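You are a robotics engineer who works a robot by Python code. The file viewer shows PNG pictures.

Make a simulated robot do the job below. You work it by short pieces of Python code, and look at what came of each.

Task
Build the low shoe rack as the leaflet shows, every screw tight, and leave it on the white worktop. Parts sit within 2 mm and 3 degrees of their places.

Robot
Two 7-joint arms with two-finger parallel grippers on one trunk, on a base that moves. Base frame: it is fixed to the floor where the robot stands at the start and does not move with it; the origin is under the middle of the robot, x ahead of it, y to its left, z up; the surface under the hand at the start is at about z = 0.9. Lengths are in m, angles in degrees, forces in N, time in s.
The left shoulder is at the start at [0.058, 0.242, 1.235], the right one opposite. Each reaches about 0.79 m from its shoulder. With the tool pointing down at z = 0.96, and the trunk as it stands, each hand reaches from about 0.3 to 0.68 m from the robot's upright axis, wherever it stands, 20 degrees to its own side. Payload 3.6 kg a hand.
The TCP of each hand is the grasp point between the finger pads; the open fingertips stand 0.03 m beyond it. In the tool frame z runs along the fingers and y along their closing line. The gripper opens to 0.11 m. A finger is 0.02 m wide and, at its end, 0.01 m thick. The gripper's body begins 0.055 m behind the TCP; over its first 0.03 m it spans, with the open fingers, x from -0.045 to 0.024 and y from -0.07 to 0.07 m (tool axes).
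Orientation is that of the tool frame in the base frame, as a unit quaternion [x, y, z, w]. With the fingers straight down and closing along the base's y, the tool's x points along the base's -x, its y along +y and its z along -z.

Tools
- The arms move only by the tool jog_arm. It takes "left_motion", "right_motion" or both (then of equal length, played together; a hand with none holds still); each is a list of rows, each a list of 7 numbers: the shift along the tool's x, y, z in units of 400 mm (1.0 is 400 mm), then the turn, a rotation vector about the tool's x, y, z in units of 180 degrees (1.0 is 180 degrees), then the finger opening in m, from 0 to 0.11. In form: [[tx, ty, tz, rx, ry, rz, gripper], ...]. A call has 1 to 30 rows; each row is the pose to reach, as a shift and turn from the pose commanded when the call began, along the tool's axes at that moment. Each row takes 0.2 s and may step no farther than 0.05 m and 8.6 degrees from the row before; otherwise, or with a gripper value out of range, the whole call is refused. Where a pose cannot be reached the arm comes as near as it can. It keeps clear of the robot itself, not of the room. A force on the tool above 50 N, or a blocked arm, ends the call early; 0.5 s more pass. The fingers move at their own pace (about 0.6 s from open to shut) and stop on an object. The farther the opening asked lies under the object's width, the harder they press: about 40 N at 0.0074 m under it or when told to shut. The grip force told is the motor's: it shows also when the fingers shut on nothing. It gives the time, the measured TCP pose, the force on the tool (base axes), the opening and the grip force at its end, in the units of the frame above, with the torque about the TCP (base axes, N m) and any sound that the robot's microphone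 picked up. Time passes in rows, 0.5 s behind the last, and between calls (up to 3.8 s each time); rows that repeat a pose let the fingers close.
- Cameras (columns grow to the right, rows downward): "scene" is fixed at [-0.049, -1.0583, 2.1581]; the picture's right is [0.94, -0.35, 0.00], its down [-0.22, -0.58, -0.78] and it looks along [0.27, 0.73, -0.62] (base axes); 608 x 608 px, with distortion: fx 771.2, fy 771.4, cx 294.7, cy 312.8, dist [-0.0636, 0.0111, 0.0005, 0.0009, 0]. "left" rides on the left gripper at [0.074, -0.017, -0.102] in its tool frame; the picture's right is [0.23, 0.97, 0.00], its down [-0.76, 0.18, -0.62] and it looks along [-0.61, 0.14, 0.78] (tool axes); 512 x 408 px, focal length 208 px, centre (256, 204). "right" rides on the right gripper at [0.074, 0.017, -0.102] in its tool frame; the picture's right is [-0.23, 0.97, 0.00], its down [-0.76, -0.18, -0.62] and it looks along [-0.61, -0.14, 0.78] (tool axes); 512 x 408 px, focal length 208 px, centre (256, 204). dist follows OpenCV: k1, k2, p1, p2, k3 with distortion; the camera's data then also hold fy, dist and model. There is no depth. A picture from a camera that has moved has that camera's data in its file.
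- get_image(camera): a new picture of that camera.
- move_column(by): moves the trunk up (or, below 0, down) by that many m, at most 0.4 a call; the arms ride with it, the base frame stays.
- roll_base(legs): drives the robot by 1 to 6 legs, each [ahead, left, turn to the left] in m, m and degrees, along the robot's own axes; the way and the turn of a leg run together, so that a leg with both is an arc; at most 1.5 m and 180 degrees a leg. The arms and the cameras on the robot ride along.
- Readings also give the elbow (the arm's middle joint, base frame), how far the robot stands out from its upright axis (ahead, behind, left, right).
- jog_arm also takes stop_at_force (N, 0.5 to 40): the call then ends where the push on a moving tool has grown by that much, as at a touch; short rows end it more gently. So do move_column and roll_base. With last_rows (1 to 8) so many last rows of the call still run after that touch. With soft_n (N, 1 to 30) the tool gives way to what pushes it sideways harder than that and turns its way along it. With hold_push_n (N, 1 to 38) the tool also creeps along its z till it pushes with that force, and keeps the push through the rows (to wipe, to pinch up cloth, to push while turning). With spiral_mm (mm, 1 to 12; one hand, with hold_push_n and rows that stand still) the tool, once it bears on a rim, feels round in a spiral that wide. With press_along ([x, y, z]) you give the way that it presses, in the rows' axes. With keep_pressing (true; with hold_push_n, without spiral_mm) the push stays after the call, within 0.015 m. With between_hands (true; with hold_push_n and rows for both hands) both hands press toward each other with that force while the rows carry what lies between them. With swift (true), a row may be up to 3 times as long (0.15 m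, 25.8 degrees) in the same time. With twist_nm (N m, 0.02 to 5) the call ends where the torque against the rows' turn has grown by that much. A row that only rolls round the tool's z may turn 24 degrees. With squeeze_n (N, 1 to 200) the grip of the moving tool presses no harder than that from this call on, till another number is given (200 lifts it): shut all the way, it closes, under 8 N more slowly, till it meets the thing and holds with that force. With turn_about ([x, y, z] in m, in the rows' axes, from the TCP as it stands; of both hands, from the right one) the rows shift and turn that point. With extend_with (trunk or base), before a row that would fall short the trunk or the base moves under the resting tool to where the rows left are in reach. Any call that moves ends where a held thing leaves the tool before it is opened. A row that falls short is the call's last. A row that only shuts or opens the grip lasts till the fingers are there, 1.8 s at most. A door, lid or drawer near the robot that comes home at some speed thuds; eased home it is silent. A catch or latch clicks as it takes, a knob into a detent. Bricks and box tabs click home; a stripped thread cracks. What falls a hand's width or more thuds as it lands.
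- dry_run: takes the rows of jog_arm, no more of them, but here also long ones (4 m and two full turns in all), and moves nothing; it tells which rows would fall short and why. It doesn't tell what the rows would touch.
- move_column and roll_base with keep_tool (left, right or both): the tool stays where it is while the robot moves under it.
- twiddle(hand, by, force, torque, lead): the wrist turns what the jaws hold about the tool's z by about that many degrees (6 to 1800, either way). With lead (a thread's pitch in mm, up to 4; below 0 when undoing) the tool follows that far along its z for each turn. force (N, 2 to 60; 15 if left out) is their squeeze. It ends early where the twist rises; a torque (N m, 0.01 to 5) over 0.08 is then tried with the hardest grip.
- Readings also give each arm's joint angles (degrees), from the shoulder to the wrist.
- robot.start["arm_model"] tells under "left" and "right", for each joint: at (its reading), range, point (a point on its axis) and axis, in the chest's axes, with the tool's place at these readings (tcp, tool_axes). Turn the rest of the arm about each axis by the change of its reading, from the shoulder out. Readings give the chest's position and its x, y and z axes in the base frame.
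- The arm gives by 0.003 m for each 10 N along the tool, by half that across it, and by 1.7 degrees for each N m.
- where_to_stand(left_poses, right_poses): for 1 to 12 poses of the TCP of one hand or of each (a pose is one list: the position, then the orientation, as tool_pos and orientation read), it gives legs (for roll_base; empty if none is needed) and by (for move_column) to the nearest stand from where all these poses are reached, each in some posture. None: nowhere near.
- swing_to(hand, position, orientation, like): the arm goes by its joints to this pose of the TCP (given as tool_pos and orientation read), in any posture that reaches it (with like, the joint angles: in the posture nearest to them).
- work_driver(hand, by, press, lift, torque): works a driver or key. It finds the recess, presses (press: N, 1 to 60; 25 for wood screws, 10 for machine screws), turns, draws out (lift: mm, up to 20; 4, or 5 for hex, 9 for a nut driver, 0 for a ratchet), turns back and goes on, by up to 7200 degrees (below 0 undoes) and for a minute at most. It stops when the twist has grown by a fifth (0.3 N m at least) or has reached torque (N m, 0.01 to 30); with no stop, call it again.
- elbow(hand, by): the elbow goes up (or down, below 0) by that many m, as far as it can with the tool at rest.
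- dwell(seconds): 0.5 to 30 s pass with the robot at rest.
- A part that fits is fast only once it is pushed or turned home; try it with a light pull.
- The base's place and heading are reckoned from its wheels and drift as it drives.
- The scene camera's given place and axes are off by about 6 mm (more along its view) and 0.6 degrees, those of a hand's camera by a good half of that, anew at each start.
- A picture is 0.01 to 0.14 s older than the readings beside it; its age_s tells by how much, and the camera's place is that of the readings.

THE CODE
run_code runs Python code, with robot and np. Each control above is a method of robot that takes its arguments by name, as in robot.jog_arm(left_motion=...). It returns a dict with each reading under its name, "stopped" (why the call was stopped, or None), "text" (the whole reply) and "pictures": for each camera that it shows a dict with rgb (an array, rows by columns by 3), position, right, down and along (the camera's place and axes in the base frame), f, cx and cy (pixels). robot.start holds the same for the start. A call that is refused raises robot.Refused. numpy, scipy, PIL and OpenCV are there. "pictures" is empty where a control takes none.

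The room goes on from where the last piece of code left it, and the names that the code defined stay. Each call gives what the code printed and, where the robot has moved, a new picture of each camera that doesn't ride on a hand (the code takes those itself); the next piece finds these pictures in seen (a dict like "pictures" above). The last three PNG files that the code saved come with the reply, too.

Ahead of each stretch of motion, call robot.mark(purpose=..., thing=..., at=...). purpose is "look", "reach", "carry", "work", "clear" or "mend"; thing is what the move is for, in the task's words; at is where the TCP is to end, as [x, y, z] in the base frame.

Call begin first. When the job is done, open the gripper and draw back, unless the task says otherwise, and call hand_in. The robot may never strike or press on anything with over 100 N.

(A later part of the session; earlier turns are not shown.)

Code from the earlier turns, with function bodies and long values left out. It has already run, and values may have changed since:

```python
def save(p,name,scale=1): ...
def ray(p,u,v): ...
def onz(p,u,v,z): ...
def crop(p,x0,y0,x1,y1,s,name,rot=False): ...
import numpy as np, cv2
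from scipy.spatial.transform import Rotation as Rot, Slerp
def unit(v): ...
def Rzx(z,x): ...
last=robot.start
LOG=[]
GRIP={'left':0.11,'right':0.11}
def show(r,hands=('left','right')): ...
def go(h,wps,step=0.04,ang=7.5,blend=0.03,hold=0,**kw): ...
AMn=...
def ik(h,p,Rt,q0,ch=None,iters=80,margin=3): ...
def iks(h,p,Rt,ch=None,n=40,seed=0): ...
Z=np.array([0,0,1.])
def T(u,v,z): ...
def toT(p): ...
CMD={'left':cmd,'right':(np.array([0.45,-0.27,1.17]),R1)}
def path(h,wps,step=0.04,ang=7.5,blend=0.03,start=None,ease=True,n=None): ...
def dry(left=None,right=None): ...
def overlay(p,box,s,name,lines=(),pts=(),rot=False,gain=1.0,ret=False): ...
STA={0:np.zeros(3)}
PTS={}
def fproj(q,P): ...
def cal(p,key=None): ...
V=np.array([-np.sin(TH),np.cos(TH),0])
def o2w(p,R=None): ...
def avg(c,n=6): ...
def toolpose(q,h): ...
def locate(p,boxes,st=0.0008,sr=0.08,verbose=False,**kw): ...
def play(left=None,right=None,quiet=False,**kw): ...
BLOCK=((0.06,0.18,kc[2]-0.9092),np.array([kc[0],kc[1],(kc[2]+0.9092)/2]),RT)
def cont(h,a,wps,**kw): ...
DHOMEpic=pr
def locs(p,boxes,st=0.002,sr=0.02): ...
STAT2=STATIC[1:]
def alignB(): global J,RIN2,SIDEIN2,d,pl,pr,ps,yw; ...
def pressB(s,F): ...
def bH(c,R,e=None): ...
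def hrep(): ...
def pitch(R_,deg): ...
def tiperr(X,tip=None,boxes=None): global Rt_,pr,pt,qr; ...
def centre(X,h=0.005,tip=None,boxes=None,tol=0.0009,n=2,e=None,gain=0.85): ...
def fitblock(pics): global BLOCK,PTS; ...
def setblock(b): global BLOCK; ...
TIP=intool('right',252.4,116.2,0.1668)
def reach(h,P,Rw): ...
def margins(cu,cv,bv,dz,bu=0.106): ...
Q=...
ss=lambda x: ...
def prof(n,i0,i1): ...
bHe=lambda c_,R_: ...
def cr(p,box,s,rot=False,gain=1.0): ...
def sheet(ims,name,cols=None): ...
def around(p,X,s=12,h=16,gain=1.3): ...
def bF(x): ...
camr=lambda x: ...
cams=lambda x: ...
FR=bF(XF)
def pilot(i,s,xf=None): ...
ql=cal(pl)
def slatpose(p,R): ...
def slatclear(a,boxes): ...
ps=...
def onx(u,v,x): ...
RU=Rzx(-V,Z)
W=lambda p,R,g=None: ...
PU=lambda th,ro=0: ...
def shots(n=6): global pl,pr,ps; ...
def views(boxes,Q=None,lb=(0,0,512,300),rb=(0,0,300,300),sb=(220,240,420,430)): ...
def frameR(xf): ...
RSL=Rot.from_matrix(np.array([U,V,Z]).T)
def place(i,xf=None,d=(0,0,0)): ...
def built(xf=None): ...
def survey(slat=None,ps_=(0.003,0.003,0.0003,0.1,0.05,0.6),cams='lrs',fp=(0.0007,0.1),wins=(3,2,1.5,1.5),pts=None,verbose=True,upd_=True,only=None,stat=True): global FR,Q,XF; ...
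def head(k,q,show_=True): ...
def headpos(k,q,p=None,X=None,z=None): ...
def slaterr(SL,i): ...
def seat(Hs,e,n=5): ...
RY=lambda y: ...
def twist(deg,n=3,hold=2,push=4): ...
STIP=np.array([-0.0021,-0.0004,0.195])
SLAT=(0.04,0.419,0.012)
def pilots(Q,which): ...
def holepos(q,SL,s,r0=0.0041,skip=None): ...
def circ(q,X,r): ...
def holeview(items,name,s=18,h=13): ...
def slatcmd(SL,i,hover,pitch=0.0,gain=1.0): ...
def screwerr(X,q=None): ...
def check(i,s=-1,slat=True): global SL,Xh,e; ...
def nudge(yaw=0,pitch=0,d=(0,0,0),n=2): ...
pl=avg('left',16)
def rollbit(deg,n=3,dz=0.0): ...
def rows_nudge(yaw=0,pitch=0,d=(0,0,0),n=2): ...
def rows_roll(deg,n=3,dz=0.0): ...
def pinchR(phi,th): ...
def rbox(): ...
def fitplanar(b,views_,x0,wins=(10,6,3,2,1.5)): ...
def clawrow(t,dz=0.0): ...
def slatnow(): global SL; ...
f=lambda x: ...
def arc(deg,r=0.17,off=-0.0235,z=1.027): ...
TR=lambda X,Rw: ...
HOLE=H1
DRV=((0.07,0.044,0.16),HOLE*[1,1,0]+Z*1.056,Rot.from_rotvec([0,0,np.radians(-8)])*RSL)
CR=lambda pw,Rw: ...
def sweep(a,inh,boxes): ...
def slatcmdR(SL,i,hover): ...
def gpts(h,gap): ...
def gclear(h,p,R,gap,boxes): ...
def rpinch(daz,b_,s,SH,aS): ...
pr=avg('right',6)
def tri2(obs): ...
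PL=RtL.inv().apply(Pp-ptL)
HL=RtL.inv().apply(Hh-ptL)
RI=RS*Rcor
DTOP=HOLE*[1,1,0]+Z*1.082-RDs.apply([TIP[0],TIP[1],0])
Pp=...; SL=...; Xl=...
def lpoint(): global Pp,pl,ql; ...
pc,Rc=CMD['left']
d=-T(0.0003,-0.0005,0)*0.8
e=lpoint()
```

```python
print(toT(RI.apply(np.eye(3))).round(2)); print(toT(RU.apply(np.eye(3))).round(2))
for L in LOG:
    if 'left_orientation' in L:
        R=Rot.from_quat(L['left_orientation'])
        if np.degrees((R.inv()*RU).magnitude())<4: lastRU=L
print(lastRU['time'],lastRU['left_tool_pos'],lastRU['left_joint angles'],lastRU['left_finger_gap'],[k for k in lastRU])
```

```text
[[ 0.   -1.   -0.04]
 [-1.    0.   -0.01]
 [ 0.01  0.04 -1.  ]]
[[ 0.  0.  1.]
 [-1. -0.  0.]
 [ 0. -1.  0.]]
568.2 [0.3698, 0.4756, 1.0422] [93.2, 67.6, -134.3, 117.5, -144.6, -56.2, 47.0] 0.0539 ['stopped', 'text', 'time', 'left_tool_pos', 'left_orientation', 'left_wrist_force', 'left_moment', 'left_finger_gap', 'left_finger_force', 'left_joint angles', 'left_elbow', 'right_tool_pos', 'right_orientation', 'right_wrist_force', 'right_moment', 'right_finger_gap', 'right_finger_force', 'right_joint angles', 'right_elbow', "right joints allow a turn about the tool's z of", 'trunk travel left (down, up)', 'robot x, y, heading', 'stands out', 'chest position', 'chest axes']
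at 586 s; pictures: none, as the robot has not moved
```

```python
seen_=set()
for L in LOG:
    if 'left_orientation' in L:
        R=Rot.from_quat(L['left_orientation'])
        if np.degrees((R.inv()*RU).magnitude())<4:
            k=tuple(np.round(np.array(L['left_joint angles'])/8))
            if k not in seen_: seen_.add(k); print(L['time'],L['left_tool_pos'],L['left_joint angles'],L['left_finger_gap'],L['left_elbow'])
print(AMn['left']['rg'].T)
t=place(0); pG=SL[1]+SL[2].apply([0,0.2145,0.0055])
p_,R_=W(pG,RU)[:2]
for m,q,el in iks('left',p_,R_,n=60)[:40:2]: print(round(m,1),np.round(q),np.round(el,3))
print(np.round(last['left_joint angles']),last['left_elbow'])
GRIP['left']=0.0
ph=o2w(CMD['left'][0]); 
a=path('left',[W(ph+Z*0.03+V*0.0,None or RI,0.03),W(pG+V*0.05+Z*0.055,PU(45,180),0.054),W(pG+V*0.047+Z*0.01,RU,0.056),W(pG,RU,0.056)],step=0.03)
print(toT(PU(45,180).apply(np.eye(3))).round(2),toT(PU(0,180).apply(np.eye(3))).round(2))
q=np.array(last['left_joint angles'])
for p,R,g in a:
    q,e_=ik('left',p,R,q); print(np.round(q),round(e_*1000,1))
```

```text
465.7 [0.3768, 0.4224, 1.0586] [32.1, 64.2, -59.3, 122.5, -33.2, 43.6, -118.6] 0.039 [0.1452, 0.7998, 1.1273]
473.8 [0.3745, 0.4245, 1.0421] [30.3, 63.2, -59.5, 120.3, -33.7, 45.1, -121.3] 0.039 [0.1435, 0.799, 1.115]
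513.2 [0.3775, 0.4249, 1.0409] [31.1, 63.3, -60.0, 120.2, -34.4, 44.9, -119.9] 0.039 [0.1446, 0.7965, 1.1221]
552.6 [0.3699, 0.4756, 1.0422] [93.3, 67.7, -134.3, 117.6, -144.6, -56.1, 47.1] 0.0539 [0.1944, 0.817, 1.2357]
[[ -66.  -23. -147.    2. -164. -164. -172.]
 [ 170.  147.  147.  144.  164.  164.  172.]]
23.6 [  -1.    6.    6.  120. -118.  113. -103.] [0.085 0.56  0.949]
23.6 [  -2.   13.    2.  120. -110.  104.  -99.] [0.079 0.592 0.955]
23.6 [  -2.   19.   -1.  120. -103.   96.  -97.] [0.077 0.619 0.962]
23.6 [  -2.   12.    3.  120.  135. -106.  147.] [0.08  0.586 0.953]
23.6 [ -2.  20.  -2. 120. 135. -94. 140.] [0.076 0.626 0.965]
23.6 [  -2.   14.    2.  120. -109.  102.  -99.] [0.079 0.597 0.956]
23.6 [  17.   57.  -42.  120.  -50.   50. -109.] [0.123 0.779 1.082]
23.6 [  30.   62.  -59.  120.  -35.   45. -120.] [0.145 0.796 1.115]
23.6 [  39.   64.  -69.  120.  -26.   43. -126.] [0.157 0.802 1.132]
21.9 [  4.  44. -22. 120. 142. -65. 117.] [0.092 0.731 1.026]
20.5 [   0.   -3.   12.  120. -132.  128. -110.] [0.099 0.515 0.946]
15.2 [   2.   -8.   16.  120. -142.  139. -117.] [0.109 0.489 0.948]
12.9 [  92.   59. -134.  120. -135.  -48.   34.] [0.24  0.799 1.23 ]
11.2 [ 14.  55. -37. 120. 153. -52. 101.] [0.116 0.772 1.071]
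9.6 [   0.   -3.   13.  120.  141. -129.  162.] [0.1   0.512 0.947]
8.4 [   1.   -4.   13.  120.  141. -131.  164.] [0.101 0.508 0.947]
6.4 [ 18.  58. -44. 120. 158. -49.  95.] [0.125 0.782 1.086]
5.7 [  70.   65. -106.  120. -158.  -42.   52.] [0.199 0.809 1.184]
5.1 [ 20.  59. -46. 120. 159. -48.  94.] [0.128 0.784 1.09 ]
3.7 [ 21.  59. -48. 120. 160. -48.  92.] [0.13  0.786 1.094]
[ 114.   25. -105.  128. -107.   92.  -19.] [0.3577, 0.6645, 1.3505]
[[-0.    0.71 -0.71]
 [ 1.    0.   -0.  ]
 [ 0.   -0.71 -0.71]] [[-0.  1.  0.]
 [ 1.  0.  0.]
 [ 0.  0. -1.]]
[ 116.   26. -103.  128. -105.   93.  -20.] 0.0
[ 118.   26. -102.  129. -104.   94.  -24.] 0.0
[ 119.   27. -103.  131. -106.   93.  -28.] 0.0
[ 120.   28. -104.  133. -109.   91.  -32.] 0.0
[ 121.   29. -105.  136. -112.   89.  -36.] 0.0
[ 122.   30. -106.  138. -114.   88.  -41.] 0.0
[ 123.   31. -107.  141. -117.   86.  -45.] 0.0
[ 122.   32. -107.  141. -119.   85.  -52.] 9.1
[ 120.   34. -105.  141. -122.   86.  -60.] 17.8
[ 116.   37. -102.  141. -125.   88.  -70.] 26.0
[ 110.   40.  -98.  141. -128.   90.  -80.] 33.3
[ 104.   43.  -92.  141. -130.   91.  -91.] 39.6
[  98.   46.  -86.  141. -132.   92. -103.] 44.5
[  90.   49.  -80.  141. -132.   91. -115.] 47.8
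[  83.   52.  -74.  141. -132.   89. -126.] 49.4
[  77.   55.  -68.  141. -130.   87. -137.] 49.1
[  71.   58.  -62.  141. -127.   83. -148.] 46.9
[  65.   60.  -58.  141. -123.   80. -158.] 43.2
[  61.   62.  -54.  141. -120.   77. -168.] 38.0
[ 104.   69. -103.  141. -104.   50. -169.] 31.8
[ 137.   57. -143.  141.  -92.   25. -169.] 27.2
[ 135.   56. -143.  141.  -97.   22. -169.] 31.9
[ 133.   54. -143.  141. -103.   20. -169.] 42.2
[ 131.   52. -143.  141. -109.   17. -169.] 54.5
[ 130.   51. -143.  141. -114.   15. -169.] 67.2
[ 129.   50. -143.  141. -115.   15. -169.] 76.0
[ 129.   49. -143.  141. -108.   15. -169.] 78.8
[ 129.   50. -143.  141. -102.   16. -169.] 81.7
[ 129.   50. -143.  141.  -95.   17. -169.] 84.9
[ 120.   56. -130.  141.  -93.   30. -169.] 88.7
[ 108.   65. -115.  141.  -94.   43. -169.] 91.5
[  87.   67.  -90.  140.  -92.   54. -169.] 87.0
[  76.   67.  -79.  137.  -86.   59. -169.] 82.6
[  47.   61.  -45.  134.  -92.   76. -169.] 76.7
[  45.   64.  -45.  130.  -84.   74. -169.] 72.6
[  36.   62.  -38.  126.  -82.   79. -169.] 66.1
[  34.   59.  -36.  124.  -81.   83. -169.] 50.9
[  26.   53.  -26.  119.  -84.   91. -169.] 37.8
[  24.   48.  -24.  117.  -87.   98. -169.] 14.6
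[  23.   48.  -24.  114.  -85.   99. -169.] 0.0
[  21.   47.  -23.  114.  -83.   98. -163.] 0.0
[  18.   47.  -21.  114.  -81.   96. -157.] 0.0
[  16.   47.  -20.  114.  -80.   94. -151.] 0.0
[  14.   46.  -19.  114.  -78.   92. -144.] 0.0
[  11.   46.  -17.  114.  -77.   89. -137.] 0.0
[   9.   46.  -16.  115.  -75.   87. -130.] 0.0
[   6.   46.  -15.  116.  -74.   84. -123.] 0.0
[   4.   46.  -13.  117.  -73.   80. -116.] 0.0
[   1.   46.  -12.  118.  -72.   77. -109.] 0.0
[  -0.   45.  -13.  120.  -73.   72. -101.] 0.0
[  2.  42. -17. 120. -75.  70. -98.] 0.0
[  3.  41. -19. 120. -77.  68. -97.] 0.0
at 586 s; pictures: none, as the robot has not moved
```

```python
print(DRV[0],toT(DRV[1]),np.degrees(DRV[2].as_rotvec()),'RSL',np.degrees(RSL.as_rotvec()),'HOLE',toT(HOLE))
print('stand',STAT2[3][0],toT(STAT2[3][1]),np.degrees(STAT2[3][2].as_rotvec()))
print('block',BLOCK[0],toT(BLOCK[1]),np.degrees(BLOCK[2].as_rotvec()))
shots(6)
Qc=[cal(pl),cal(pr),cal(ps)]
views([DRV,STAT2[3],BLOCK],Qc,lb=None,rb=(180,30,380,230),sb=(390,300,510,470))
```

```text
(0.07, 0.044, 0.16) [ 0.6643 -0.1327  1.056 ] [ 0.   0.  -1.2] RSL [0.  0.  6.8] HOLE [ 0.6643 -0.1327  0.981 ]
stand (np.float64(0.06843820827546644), np.float64(0.18912342823418268), 0.072) [ 0.6597 -0.1755  0.9452] [0.     0.     1.1549]
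block (0.06, 0.18, np.float64(0.036744892438904886)) [ 0.4984 -0.1435  0.9276] [0.     0.     3.9529]
at 586 s; pictures: b.png, c.png
```

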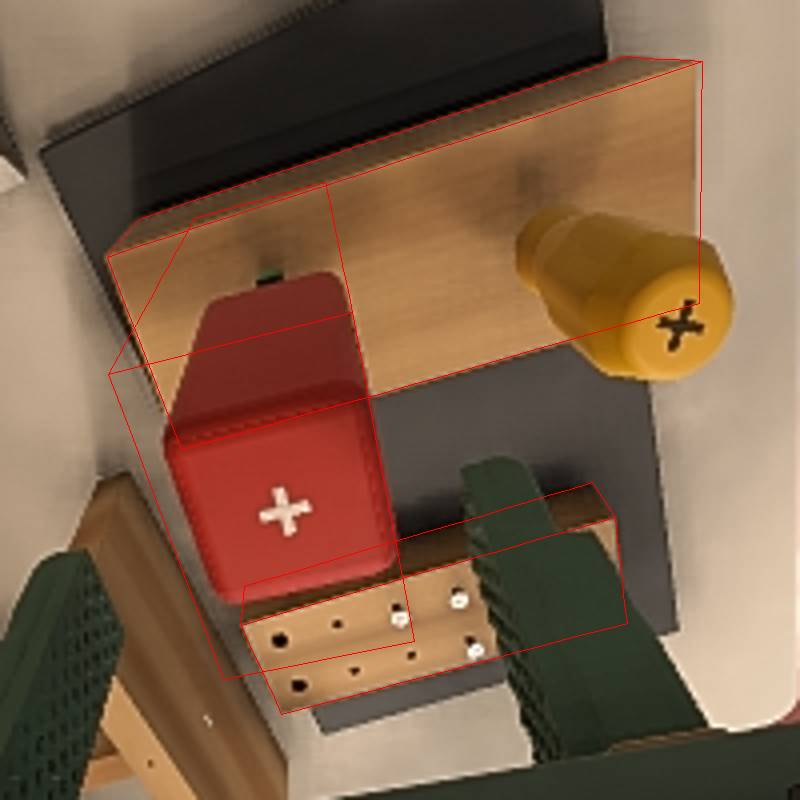

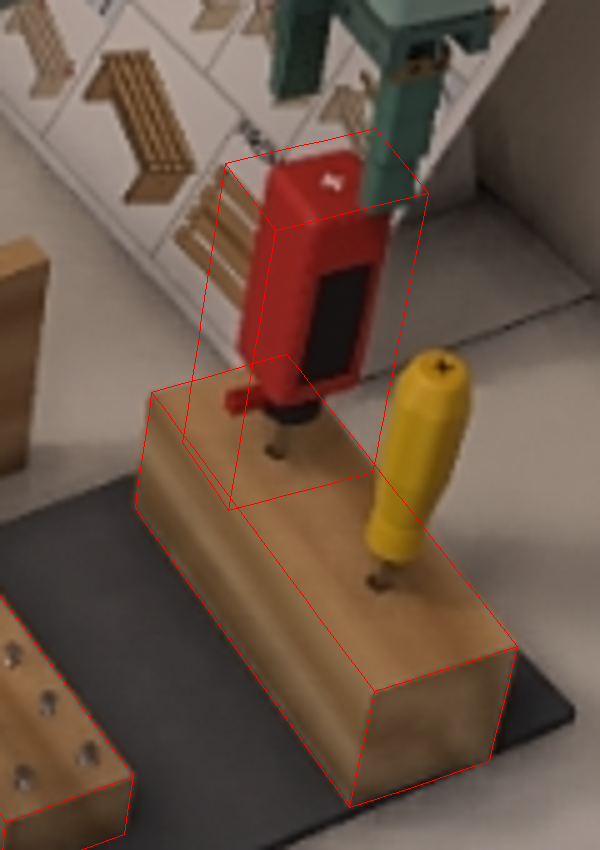

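```python
qr=locate(pr,[STAT2[3],BLOCK],st=0.002,verbose=False); qs=locs(ps,[STAT2[3],BLOCK,FR[1]])
Xt=tri2([(qr,251.3,157.6),(qs,456.2,336.2)]); print('top',toT(Xt))
Xb=onz(qs,390+275/5,300+452/5,0.981); print('hole',toT(Xb))
pt,Rt_=toolpose(qr,'right'); print('tool',toT(pt),toT(Rt_.apply(np.eye(3))).round(3))
print('top in tool',Rt_.inv().apply(Xt-pt),'hole in tool',Rt_.inv().apply(Xb-pt))
# corners of the top face
for u,v in [(180+168/4,30+440/4),(180+365/4,30+392/4),(180+397/4,30+570/4),(180+222/4,30+605/4)]:
    print(Rt_.inv().apply(onz(qr,u,v,Xt[2]-0.002)-pt))
for L in LOG:
    if 'right_finger_gap' in L and abs(L['right_tool_pos'][2]-1.082)<0.012 and abs(L['right_tool_pos'][0]-0.68)<0.03: print(L['time'],L['right_tool_pos'],L['right_orientation'],L['right_finger_gap'],L['right_wrist_force'])
```

```text
pose fix [-0.4906 -1.109   0.6864] [-0.009  -0.0234 -0.0904]
  view 0 box 0 e0:13:-0.63 e1:17:+0.17 e3:12:+0.04 e4:47:+0.08 e5:10:+0.36 e7:34:+0.15 e8:18:+0.37 e9:17:+0.68 e10:17:-0.05
  view 0 box 1 e0:11:+0.73 e1:15:+0.11 e3:15:-0.04 e4:44:-0.26 e5:37:+0.06 e7:45:-0.08 e8:9:-0.24 e9:9:+0.02 e10:9:+0.03
  view 0 box 2 e0:3:-0.01 e6:4:+0.03 e10:20:-0.27 e11:42:+0.06
  scene fix [-0.6619 -0.3803  1.0699]
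  tri resid [[-0.55, 0.77], [0.29, 0.22]]
top [ 0.6652 -0.1353  1.1364]
hole [ 0.662  -0.1327  0.981 ]
tool [ 0.6648 -0.1349  1.1835] [[ 0.989 -0.145  0.002]
 [-0.145 -0.989  0.004]
 [ 0.001 -0.004 -1.   ]]
top in tool [0.0003 0.0001 0.0471] hole in tool [-0.0035 -0.0026  0.2025]
[ 0.019  -0.0177  0.049 ]
[0.0193 0.0202 0.0492]
[-0.0187  0.02    0.0491]
[-0.0185 -0.0183  0.049 ]
145.0 [0.682, -0.0314, 1.085] [0.998, 0.064, -0.001, 0.005] 0.042 [0.2, -3.0, 1.4]
232.0 [0.6815, -0.0339, 1.0904] [0.998, 0.059, 0.002, -0.003] 0.042 [1.2, 2.0, -3.3]
233.3 [0.6823, -0.033, 1.0853] [0.998, 0.06, -0.001, -0.001] 0.042 [0.4, 0.5, -3.2]
309.3 [0.6792, -0.0404, 1.0816] [0.998, 0.066, 0.008, 0.001] 0.0417 [0.8, -0.9, 1.2]
542.3 [0.6815, -0.0541, 1.0899] [1.0, -0.008, -0.002, -0.002] 0.0417 [0.4, 0.1, -2.9]
543.6 [0.6819, -0.0552, 1.0818] [1.0, -0.006, -0.003, -0.003] 0.0417 [-1.2, 1.5, -3.7]
at 586 s; pictures: none, as the robot has not moved
```

```python
RP=Rzx(-Z,-V)
pc,Rc=CMD['left']
Ppress=SL[1]+SL[2].apply([0,0.145,0.006])+Z*0.03
aL=[(pc,Rc,0.012),(pc,Rc,0.016),(pc,Rc,0.016),(pc,Rc,0.016)]
aL=cont('left',aL,[(pc+Z*0.008,Rc,0.016),W(Ppress+Z*0.022,RP,0.016)],step=0.015,blend=0.005)
pc2,Rc2=CMD['right']
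aR=path('right',[(pc2+[0,0,-0.100],Rc2,0.060)],step=0.025); aR+=[(aR[-1][0],aR[-1][1],0.0)]*4
print(len(aL),len(aR))
robot.mark(purpose='reach',thing='electric driver (left hand lets go of the screw)',at=[float(x) for x in aR[-1][0]])
play(left=aL,right=aR,squeeze_n=200)
shots(6)
crop(pl,200,110,320,230,8,'a.png'); crop(pr,180,30,380,230,4,'b.png')
```

```text
9 10
t 587.9 stopped: None
  left [0.3855 0.3509 1.096 ] [ 0.748 -0.664 -0.001 -0.002] F [0.6, -0.1, -0.5] M [-0.02, 0.01, 0.0] gap 0.0154 0.2 q [113.0, 19.1, -101.5, 123.2, -105.7, 91.5, -16.7]
  right [ 0.6801 -0.0541  1.0833] [ 1.    -0.011  0.001  0.   ] F [0.7, 0.7, 2.4] M [-0.02, -0.04, -0.02] gap 0.0418 40.0 q [114.4, 46.6, -123.0, 67.4, -98.3, 93.5, -4.4]
  | left joints allow a turn about the tool's z of: [150.0, -220.0]
  | right joints allow a turn about the tool's z of: [180.0, -160.0]
left cmd [0.3854 0.3529 1.0947] meas-cmd [ 0.1477 -1.9531  1.2999] [ 0.2475 -0.0663 -0.0549]
right cmd [ 0.6815 -0.0547  1.082 ] meas-cmd [-1.4193  0.6101  1.3   ] [-0.0011 -0.1146 -0.1244]
at 588 s; pictures: scene, a.png, b.png
```

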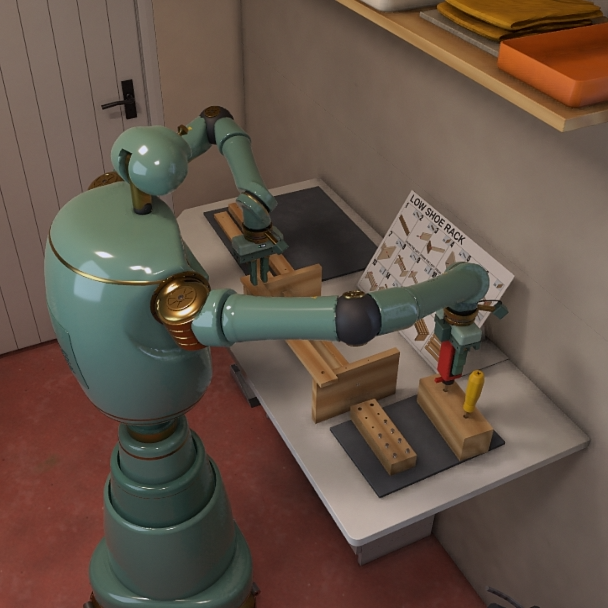

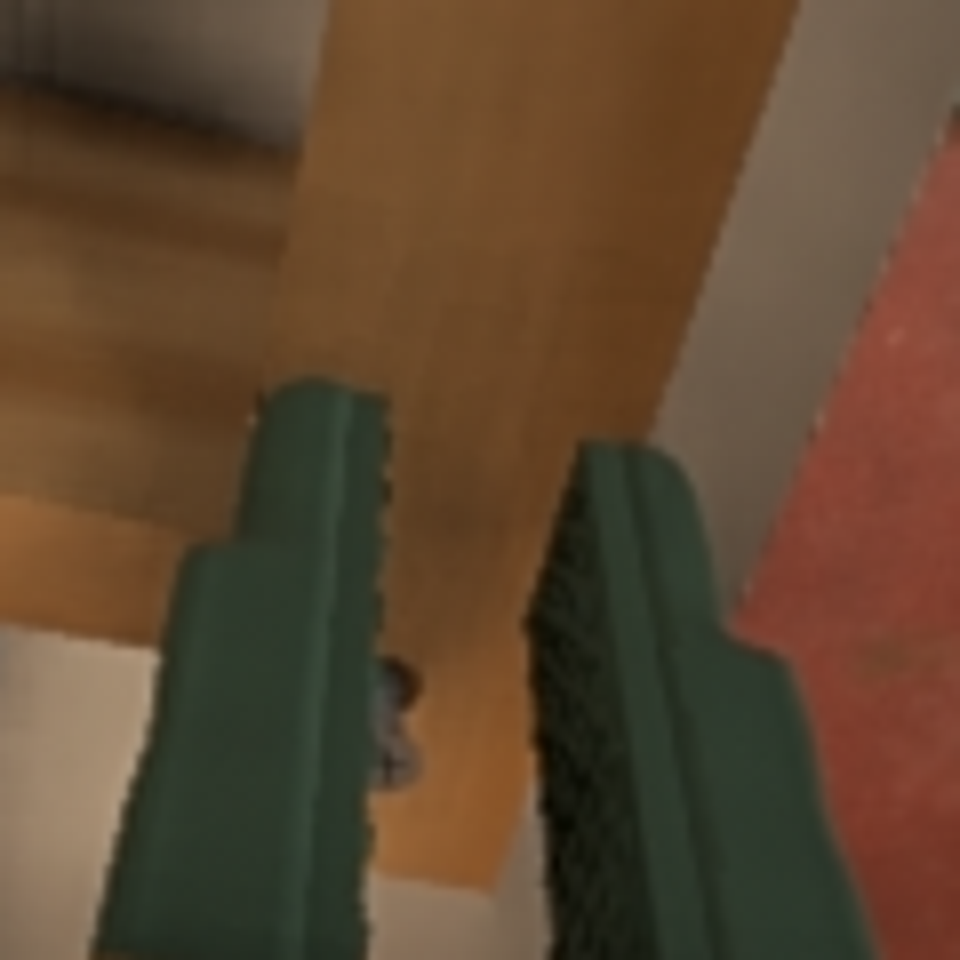

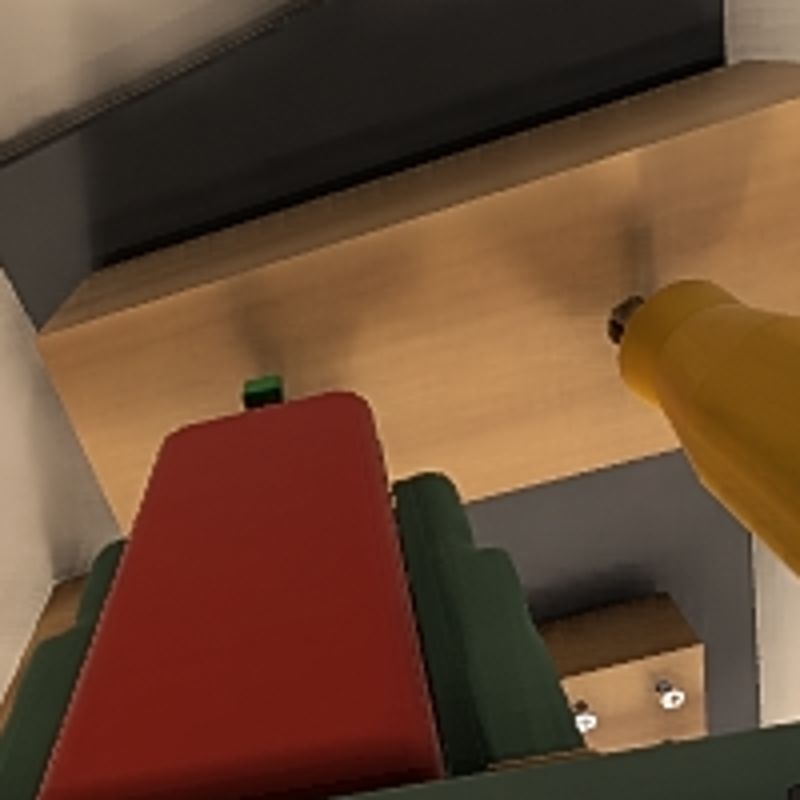

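```python
print({k:toT(v).round(4).tolist() for k,v in PTS.items()})
print([ (L['time'],L['right_tool_pos'],L['right_joint angles'],round(np.degrees((Rot.from_quat(L['right_orientation'])*RY(0).inv()).as_rotvec()[2]))) for L in LOG if 'right_tool_pos' in L and 1.11<L['right_tool_pos'][2]<1.125 and L['right_tool_pos'][0]<0.56 and L['right_tool_pos'][1]<-0.03][-6:])
pc,Rc=CMD['right']
K='b2'; Hs=PTS[K].copy(); Hs[2]=0.9544
Rw=RY(20)
aR=path('right',[(pc+Z*0.092,Rc,0.0),W(Hs+Z*0.055-Rw.apply(TIP),Rw,0.0),W(Hs+Z*0.018-Rw.apply(TIP),Rw,0.0)],step=0.03,blend=0.012)
for p,R,g in aR:
    pw,Rw_=o2w(p,R); print(toT(pw+Rw_.apply(TIP)).round(3))
dry(right=aR)
```

```text
{'ab0': [0.7697, -0.0309, 1.0401], 'ab1': [0.7773, -0.028, 1.052], 'ab10': [0.7842, 0.1219, 1.0701], 'ab11': [0.7726, 0.1582, 1.0529], 'ab12': [0.7769, 0.1653, 1.0595], 'ab13': [0.7803, 0.1913, 1.0663], 'ab14': [0.7812, 0.1997, 1.0678], 'ab15': [0.7956, 0.2204, 1.0938], 'ab16': [0.7938, 0.2317, 1.0924], 'ab17': [0.7729, 0.2324, 1.0555], 'ab18': [0.7698, 0.2636, 1.0502], 'ab19': [0.7595, 0.2874, 1.0346], 'ab2': [0.7618, 0.0077, 1.0262], 'ab20': [0.7725, 0.3056, 1.057], 'ab21': [0.7842, 0.3121, 1.0778], 'ab22': [0.7622, 0.3248, 1.0387], 'ab23': [0.7738, 0.3647, 1.0593], 'ab24': [0.7755, 0.3701, 1.0637], 'ab3': [0.7653, 0.0126, 1.0333], 'ab4': [0.7662, 0.0196, 1.0349], 'ab5': [0.7649, 0.0217, 1.0329], 'ab6': [0.7987, 0.0724, 1.0931], 'ab7': [0.7717, 0.0974, 1.0481], 'ab8': [0.7742, 0.1065, 1.0523], 'ab9': [0.7855, 0.1127, 1.0729], 'b1': [0.5156, -0.0995, 0.9544], 'b2': [0.5132, -0.129, 0.954], 'b3': [0.5116, -0.1591, 0.9541], 'b4': [0.5102, -0.1893, 0.9541], 'b5': [0.5086, -0.2191, 0.9544], 'dw1': [0.4875, -0.0682, 0.9588], 'dw2': [0.5175, -0.0694, 0.9589], 'f1': [0.4854, -0.098, 0.9539], 'f2': [0.4832, -0.1276, 0.9546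], 'f3': [0.4819, -0.1577, 0.9545], 'f4': [0.4804, -0.1877, 0.9545], 'f5': [0.4798, -0.2176, 0.9547], 'h1R': [0.5251, 0.4705, 0.9333], 'h2L': [0.5975, 0.8473, 0.9333], 'h2R': [0.5828, 0.4866, 0.9333], 'kBL': [0.5176, -0.0739, 0.9459], 'kBR': [0.5172, -0.2534, 0.946], 'kFL': [0.4577, -0.0739, 0.9459], 'kFR': [0.4575, -0.253, 0.946], 'lfBL': [0.6861, 0.3669, 0.9123], 'lfBR': [0.6945, -0.0345, 0.9123], 'lfTL': [0.8329, 0.3799, 1.1648], 'lfTR': [0.8419, -0.0386, 1.1647], 'lmFR': [0.4855, 0.4363, 0.905], 'mFL': [0.4183, -0.0596, 0.9084], 'mFR': [0.4181, -0.2674, 0.9088], 'h1L': [0.5423, 0.831, 0.9333], 'hA': [0.8167, 0.7741, 0.9279], 'hB': [0.7986, 0.5426, 0.9277]}
[(381.0, [0.529, -0.0378, 1.1242], [72.1, 63.8, -75.3, 110.7, -134.6, 109.5, 21.0], -10), (382.5, [0.5295, -0.038, 1.1175], [71.2, 63.6, -75.4, 110.3, -134.8, 108.4, 21.4], -10), (465.7, [0.5, -0.0687, 1.1239], [86.5, 79.8, -70.3, 116.9, -130.5, 125.8, 3.6], -10), (467.0, [0.5005, -0.069, 1.1188], [85.8, 80.0, -70.3, 117.0, -130.3, 124.6, 4.1], -10), (468.5, [0.5011, -0.069, 1.1173], [87.1, 80.2, -72.0, 117.1, -129.7, 124.0, -25.4], 20)]
[ 0.664 -0.133  0.931]
[ 0.664 -0.133  0.959]
[ 0.664 -0.133  0.987]
[ 0.656 -0.133  1.007]
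[ 0.629 -0.132  1.008]
[ 0.601 -0.131  1.008]
[ 0.573 -0.13   1.009]
[ 0.545 -0.13   1.009]
[ 0.519 -0.129  1.008]
[ 0.513 -0.129  0.985]
[ 0.513 -0.129  0.972]
every row is in reach
at 588 s; pictures: scene
```

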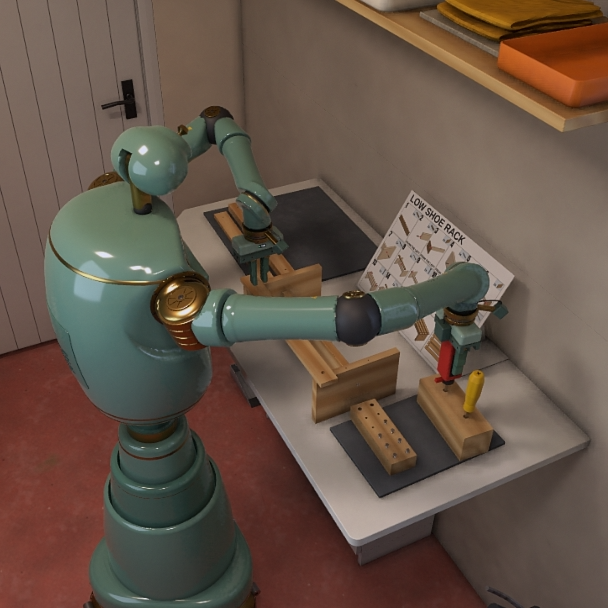

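```python
aR=path('right',[(pc+Z*0.10,Rc,0.0),W(Hs+Z*0.06-Rw.apply(TIP),Rw,0.0),W(Hs+Z*0.016-Rw.apply(TIP),Rw,0.0)],step=0.028,blend=0.01)
robot.mark(purpose='reach',thing='30 mm screw in the block',at=[float(x) for x in aR[-1][0]])
play(right=aR)
shots(8)
qr=locate(pr,[BLOCK,FR[1]],st=0.002); qs=locs(ps,[BLOCK,STAT2[3],FR[1]])
pt,Rt_=toolpose(qr,'right'); tp_=pt+Rt_.apply(TIP)
u1,v1=fproj(qr,np.array([tp_]))[0]; u2,v2=fproj(qs,np.array([tp_]))[0]; print(u1,v1,u2,v2)
ims=[overlay(qr,(int(u1)-20,int(v1)-20,int(u1)+20,int(v1)+25),18,None,pts=[(u1,v1)],ret=True,gain=1.2),overlay(qs,(int(u2)-20,int(v2)-28,int(u2)+20,int(v2)+17),18,None,pts=[(u2,v2)],ret=True,gain=1.4)]
sheet(ims,'a.png'); save(pr,'b.png',2)
```

```text
t 590.8 stopped: None
  right [ 0.5307 -0.0685  1.1362] [ 0.974  0.227 -0.002  0.002] F [-0.3, -0.1, -2.9] M [0.0, -0.02, 0.02] gap 0.0418 39.4 q [134.5, 72.8, -124.2, 109.3, -114.1, 110.0, -21.4]
  | right joints allow a turn about the tool's z of: [200.0, -150.0]
right cmd [ 0.531  -0.0684  1.1372] meas-cmd [-0.3094 -0.1316 -1.    ] [-0.2761  0.1697 -0.6256]
  pose fix [ 1.5849 -0.9772  1.7126] [-0.0051 -0.0135  0.0277]
  view 0 box 0 e0:12:+0.57 e1:15:+0.18 e3:15:+0.00 e4:44:-0.23 e5:35:+0.09 e7:45:-0.08 e8:9:-0.17 e9:9:+0.12 e10:9:+0.03
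  view 0 box 1 e0:13:-0.62 e1:17:+0.17 e3:17:+0.01 e4:47:+0.21 e5:20:+0.96 e7:39:+0.18 e8:17:+0.29 e9:18:+0.80 e10:16:-0.03
  view 0 box 2 e0:32:+0.04 e3:23:-0.16 e6:4:+0.04 e7:2:+0.67 e8:14:+0.15 e10:28:+0.09 e11:33:-0.05
  scene fix [-0.8211 -0.5183  1.4059]
252.39999999999998 116.20000000000006 386.4710404695023 415.60686367168387
at 591 s; pictures: scene, a.png, b.png
```

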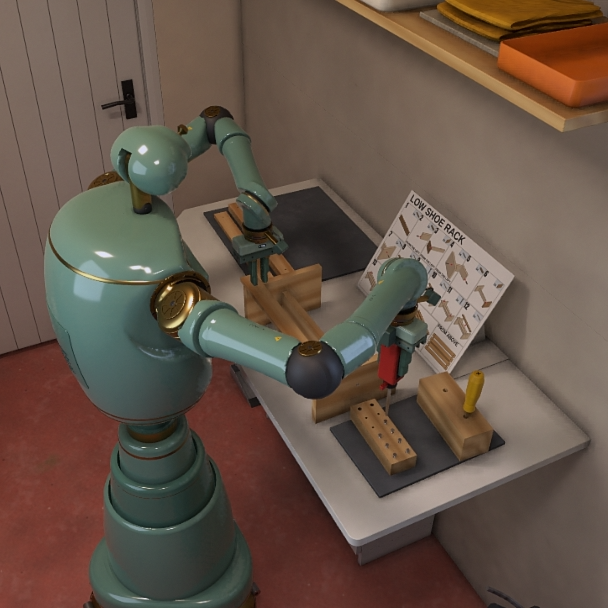

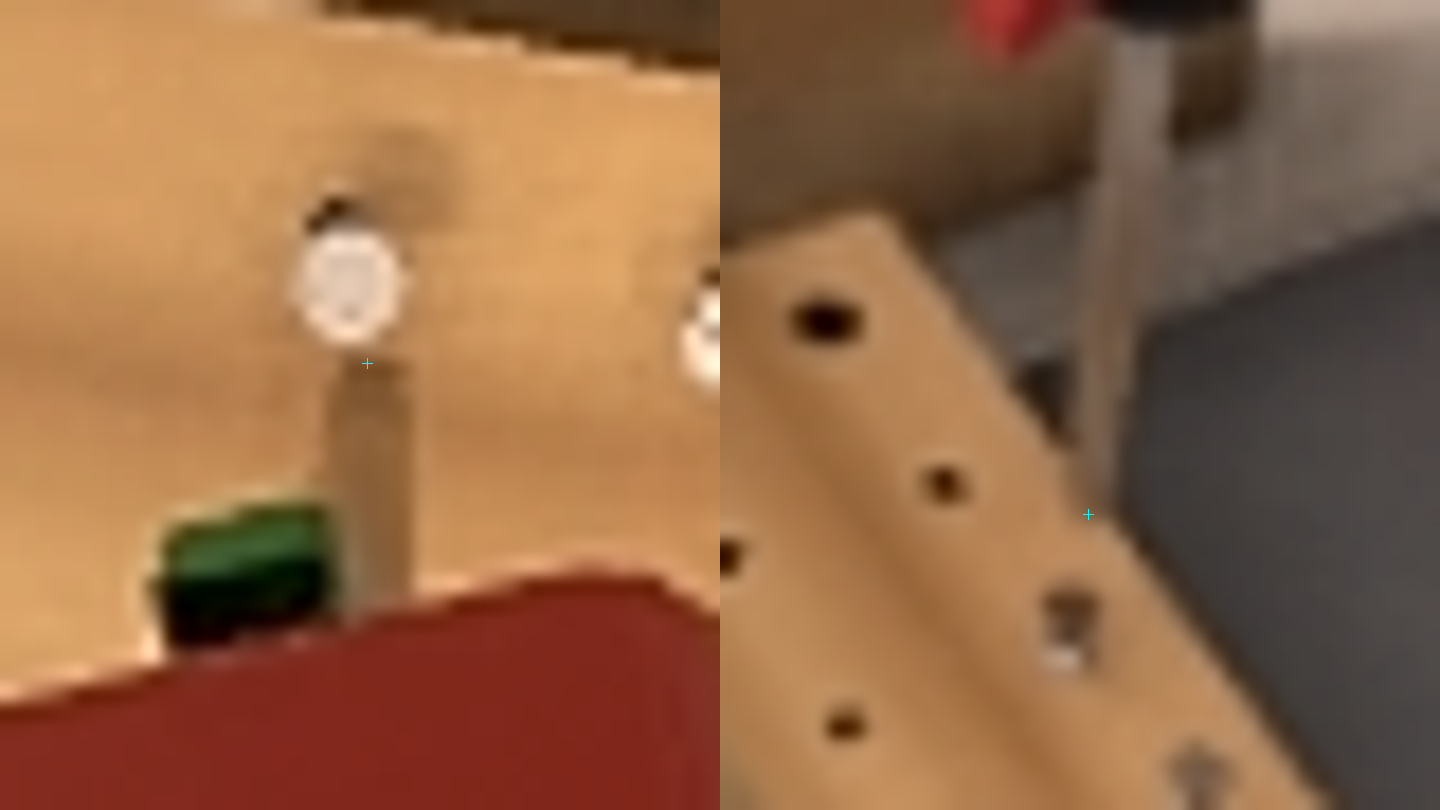

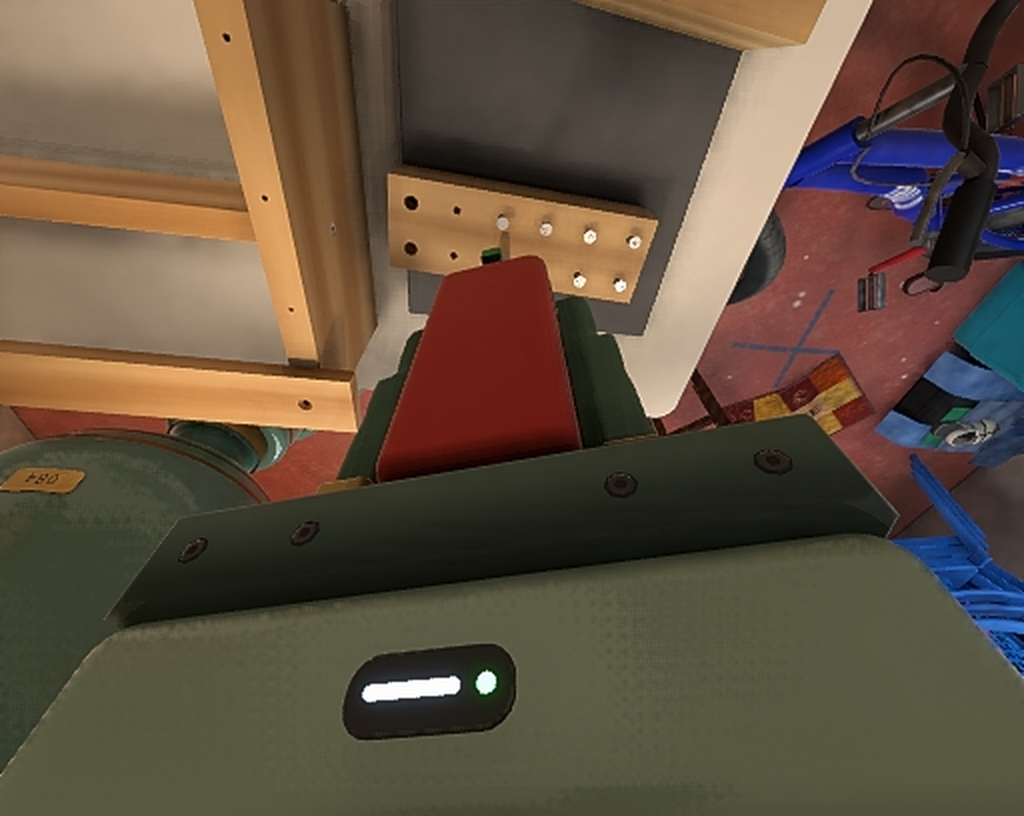

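```python
SL=survey((SLAT,SL[1]*[1,1,0]+Z*place(0)[1][2],SL[2]),ps_=(0.002,0.002,0.0005,0.1,0.2,0.4),only=dict(r=list(range(len(FR)+2))),verbose=False); slaterr(SL,0)
pilots(Q,[('l',1,1),('l',2,1),('r',1,-1),('r',2,-1),('r',3,-1)])
holepos(Q[1],SL,-1)
qr=locate(pr,[BLOCK],st=0.002); Hs=headpos(K,qr)
pt,Rt_=toolpose(qr,'right'); e=pt+Rt_.apply(TIP)-Hs; print(toT(e)*1000)
p0,R0=CMD['right']
robot.mark(purpose='reach',thing='30 mm screw in the block',at=[float(x) for x in p0-e])
go('right',[(p0-np.r_[e[:2],e[2]-0.003],None)],step=0.008,quiet=True)
e=tiperr(Hs)
u1,v1=252,116; overlay(qr,(u1-20,v1-20,u1+20,v1+25),18,'a.png',pts=fproj(qr,np.array([Hs,pt+Rt_.apply(TIP)])),gain=1.1)
```

```text
frame [0.33 0.5 ] 0.064  slat [ 0.11 -0.22 -0.12] [-0.   -0.01 -0.02] sd [0.29 0.32 0.33]  pn [[-0.2, -1.9, 0.9], [1.5, -1.0, 1.5], [-1.1, -0.6, 1.6]]
 left hole [ 0.64 -0.61 -0.23]  right hole [-0.41 -0.61 -0.  ]  rot [-0.04 -0.   -0.17]
  pilot l 1 1 [189.52 178.59] off [0.38 0.   0.  ]
  pilot l 2 1 [125.3 166.6] off [-0.19 -0.1   0.  ]
  pilot r 1 -1 [145.65 154.88] off [0.29 0.05 0.  ]
  pilot r 2 -1 [132.43  99.19] off [-0.06 -0.01  0.  ]
  pilot r 3 -1 [113.38  18.89] off [-0.25 -0.08  0.  ]
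  hole -1 px [152.51 202.58] r 3.98 n 32 off model [-0.2   0.03  0.  ]
  pose fix [ 1.5849 -0.9772  1.7126] [-0.0051 -0.0135  0.0277]
  head b2 px [251.38 111.94] r 3.81 n 24 off [-0.2  -1.17  0.37]
[-0.0988 -1.4892 17.9942]
  pose fix [ 1.5073 -1.1969  1.4775] [-0.0032 -0.013   0.0344]
tip - target [0.62 2.54 3.31]
at 592 s; pictures: scene, a.png
```

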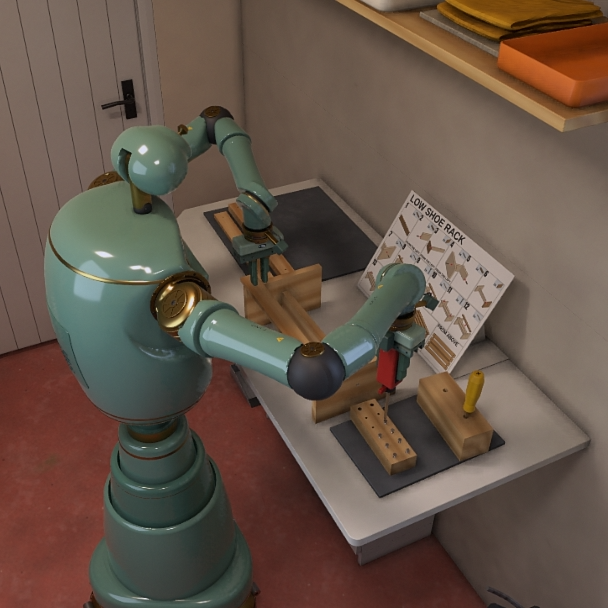

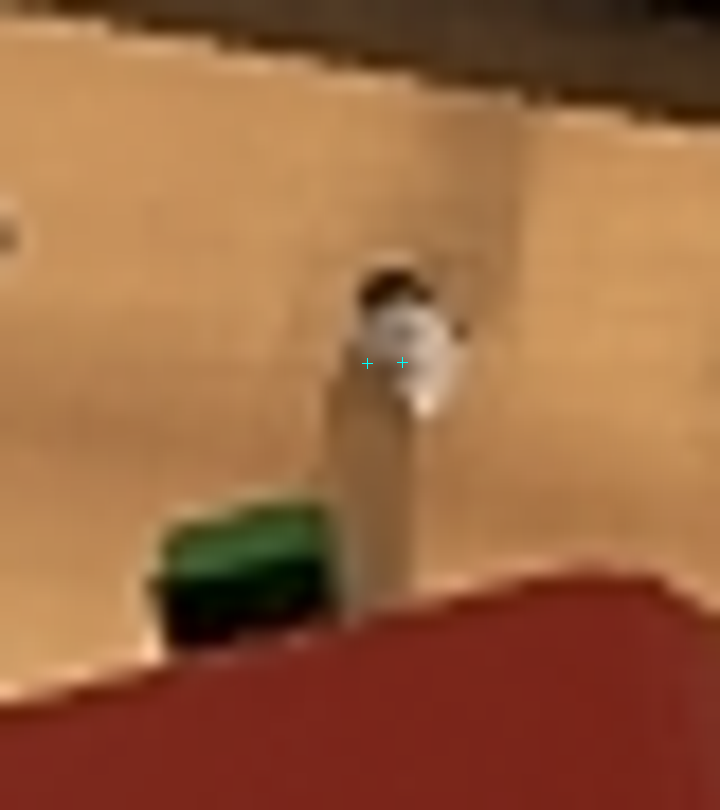

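```python
e=centre(Hs,h=0.003,e=e,n=1,gain=0.7)
if np.hypot(*e[:2])<0.0014:
    robot.mark(purpose='work',thing='bit into the screw head',at=[float(x) for x in CMD['right'][0]-Z*0.005])
    e=seat(Hs,e)
overlay(qr,(u1-20,v1-20,u1+20,v1+25),18,'a.png',pts=fproj(qr,np.array([Hs,pt+Rt_.apply(TIP)])),gain=1.1)
```

```text
pose fix [ 0.909  -0.089   0.6173] [ 0.0044 -0.0098  0.0161]
tip - target [0.42 1.22 2.37]
  CMD re-estimated
t 593.6 stopped: None
  right [ 0.5296 -0.0679  1.1203] [ 0.974  0.227 -0.001  0.002] F [0.9, 0.0, 1.6] M [0.04, -0.15, -0.01] gap 0.0418 40.4 q [132.1, 73.4, -124.1, 110.2, -114.4, 107.1, -19.4]
  | right joints allow a turn about the tool's z of: [190.0, -150.0]
right cmd [ 0.5293 -0.0686  1.1207] meas-cmd [ 0.2651  0.748  -0.3978] [-0.2495  0.0582 -0.6256]
  pose fix [1.6776 0.2374 0.6328] [ 0.0096 -0.0158  0.0287]
tip - target [ 0.56 -0.1   1.5 ]
at 594 s; pictures: scene, a.png
```

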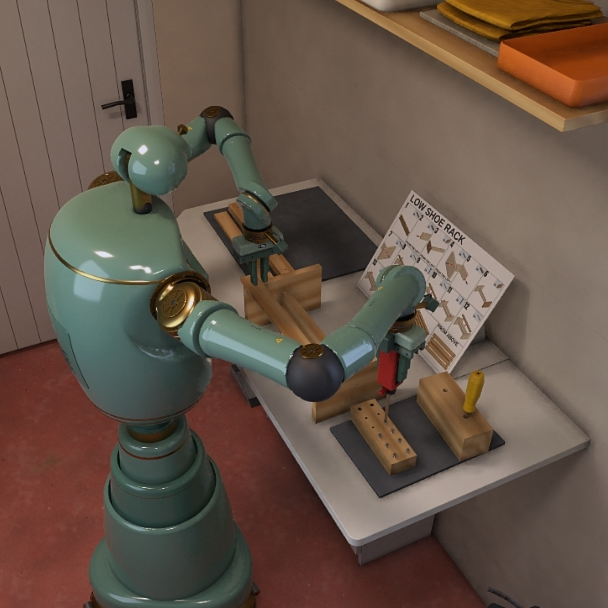

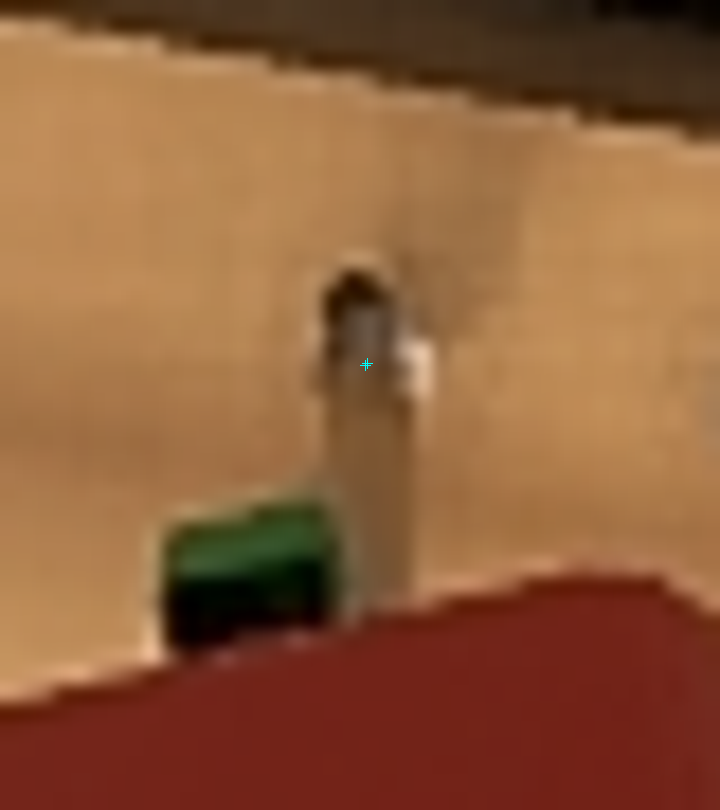

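```python
def tip_on_ray(u,v,z):
    pt,Rt_=toolpose(qr,'right'); d=Rt_.inv().apply(unit(ray(qr,u,v))); o=Rt_.inv().apply(qr['position']-pt); return o+d*(z-o[2])/d[2]
TIP_old=TIP.copy(); TIP=tip_on_ray(252.5,116.0,0.1685); print(TIP)
STIP=STIP+(TIP-TIP_old)
twist(30,n=4)
e=tiperr(Hs)
overlay(qr,(u1-20,v1-20,u1+20,v1+25),18,'a.png',pts=fproj(qr,np.array([Hs,pt+Rt_.apply(TIP)])),gain=1.1)
```

```text
[-0.0017 -0.0001  0.1685]
  CMD re-estimated
t 595.1 stopped: None
  right [ 0.5294 -0.067   1.1217] [ 0.881  0.474 -0.001  0.001] F [0.1, -0.2, 0.4] M [0.02, -0.06, -0.03] gap 0.0418 40.3 q [132.9, 73.5, -124.9, 110.6, -114.1, 106.8, -49.4]
  | right joints allow a turn about the tool's z of: [220.0, -120.0]
right cmd [ 0.5291 -0.0679  1.1215] meas-cmd [0.2948 0.886  0.2393] [-0.1553  0.0462 -0.3012]
  pose fix [1.6511 0.2511 0.9649] [ 0.0091 -0.0177  0.0436]
tip - target [-0.12 -0.36 -0.49]
at 595 s; pictures: scene, a.png
```

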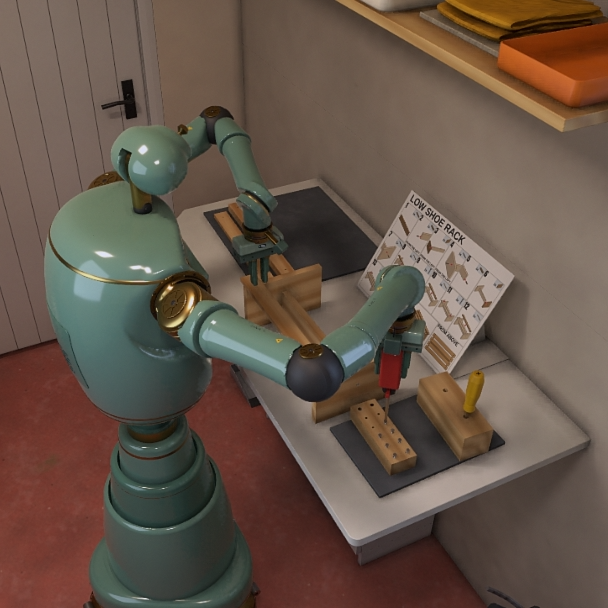

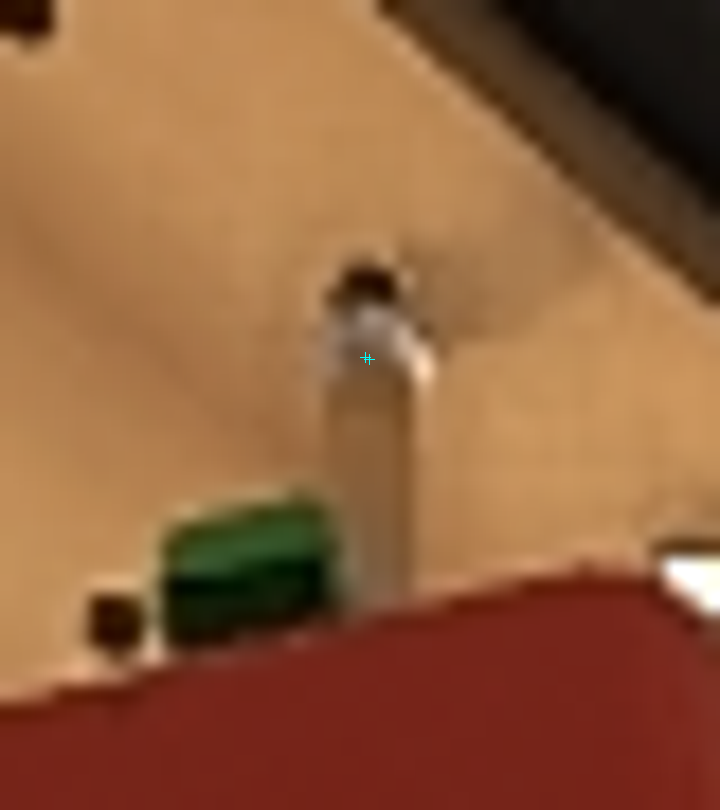

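```python
old={}
def scan(o,nm,d=0):
    if isinstance(o,dict):
        if 'rgb' in o and np.asarray(o['rgb']).shape[:2]==(408,512):
            a=np.asarray(o['rgb'],float)[170,250]
            if a[0]>1.8*a[1] and a[0]>60: old[nm]=o
        elif d<2:
            for k,v in list(o.items())[:60]: scan(v,nm+'.'+str(k),d+1)
    elif isinstance(o,(list,tuple)) and d<2 and len(o)<20:
        for i,v in enumerate(o): scan(v,nm+'[%d]'%i,d+1)
for k,v in list(globals().items()):
    if k not in ('old','LOG') and not k.startswith('__'): scan(v,k)
def edge(p):
    a=np.asarray(p['rgb'],float); f=a[...,1]/(a[...,0]+1); out=[]
    g=a[...,1]
    for x in (232,236,258,262):
        c=g[120:145,x]; d=-(c[1:]-c[:-1]); w=np.clip(d-0.3*d.max(),0,None); out.append(120+1+(w*np.arange(len(d))).sum()/w.sum())
    c=a[120:132,245,0]; d=-(c[1:]-c[:-1]); w=np.clip(d-0.3*d.max(),0,None); out.append(121+(w*np.arange(len(d))).sum()/w.sum())
    return np.round(out,2)
for k,p in old.items(): print(k,p.get('st'),np.round(p['position'],3),edge(p))
```

```text
Q[1] 5 [ 0.6   -0.055  1.243] [135.   134.   129.   128.   124.44]
pr 5 [ 0.584 -0.017  1.223] [135.   134.   129.   128.   124.45]
J.Q[1] 5 [ 0.568 -0.092  1.252] [130.8  128.05 131.   130.   124.58]
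qr 5 [ 0.583 -0.018  1.226] [135.   134.   129.   128.   124.45]
DHOMEpic 2 [ 0.758 -0.038  1.187] [135.64 135.   129.62 128.69 126.31]
Qc[1] 5 [ 0.748 -0.076  1.287] [136.16 135.48 129.06 127.08 129.81]
at 595 s; pictures: none, as the robot has not moved
```

```python
po=old['J.Q[1]']
sheet([cr(po,(200,95,290,250),6,gain=1.3),cr(pr,(200,95,290,250),6,gain=1.3),cr(DHOMEpic,(200,95,290,250),6,gain=1.3)],'a.png')
def prof(p,x,y0,y1,ch):
    return np.round(np.asarray(p['rgb'],float)[y0:y1,x,ch]).astype(int)
for p in (po,pr):
    print(prof(p,262,124,134,1),prof(p,232,130,140,1),prof(p,245,120,130,0),prof(p,240,228,240,0))
```

```text
[73 73 74 72 72 73 40 37 36 36] [70 73 76 76 80 76 79 42 38 36] [169 168 122  79  79  73  55  50  55  16] [73 61 54 42 30 62 59 53 52 52 52 51]
[128 125 125 122  33  33  34  34  33  34] [128 126 124 124 122  33  33  34  33  33] [149 151 154 157  85  50  51  24   2  16] [40 28 26 23 18 58 56 50 49 49 49 49]
at 595 s; pictures: a.png
```

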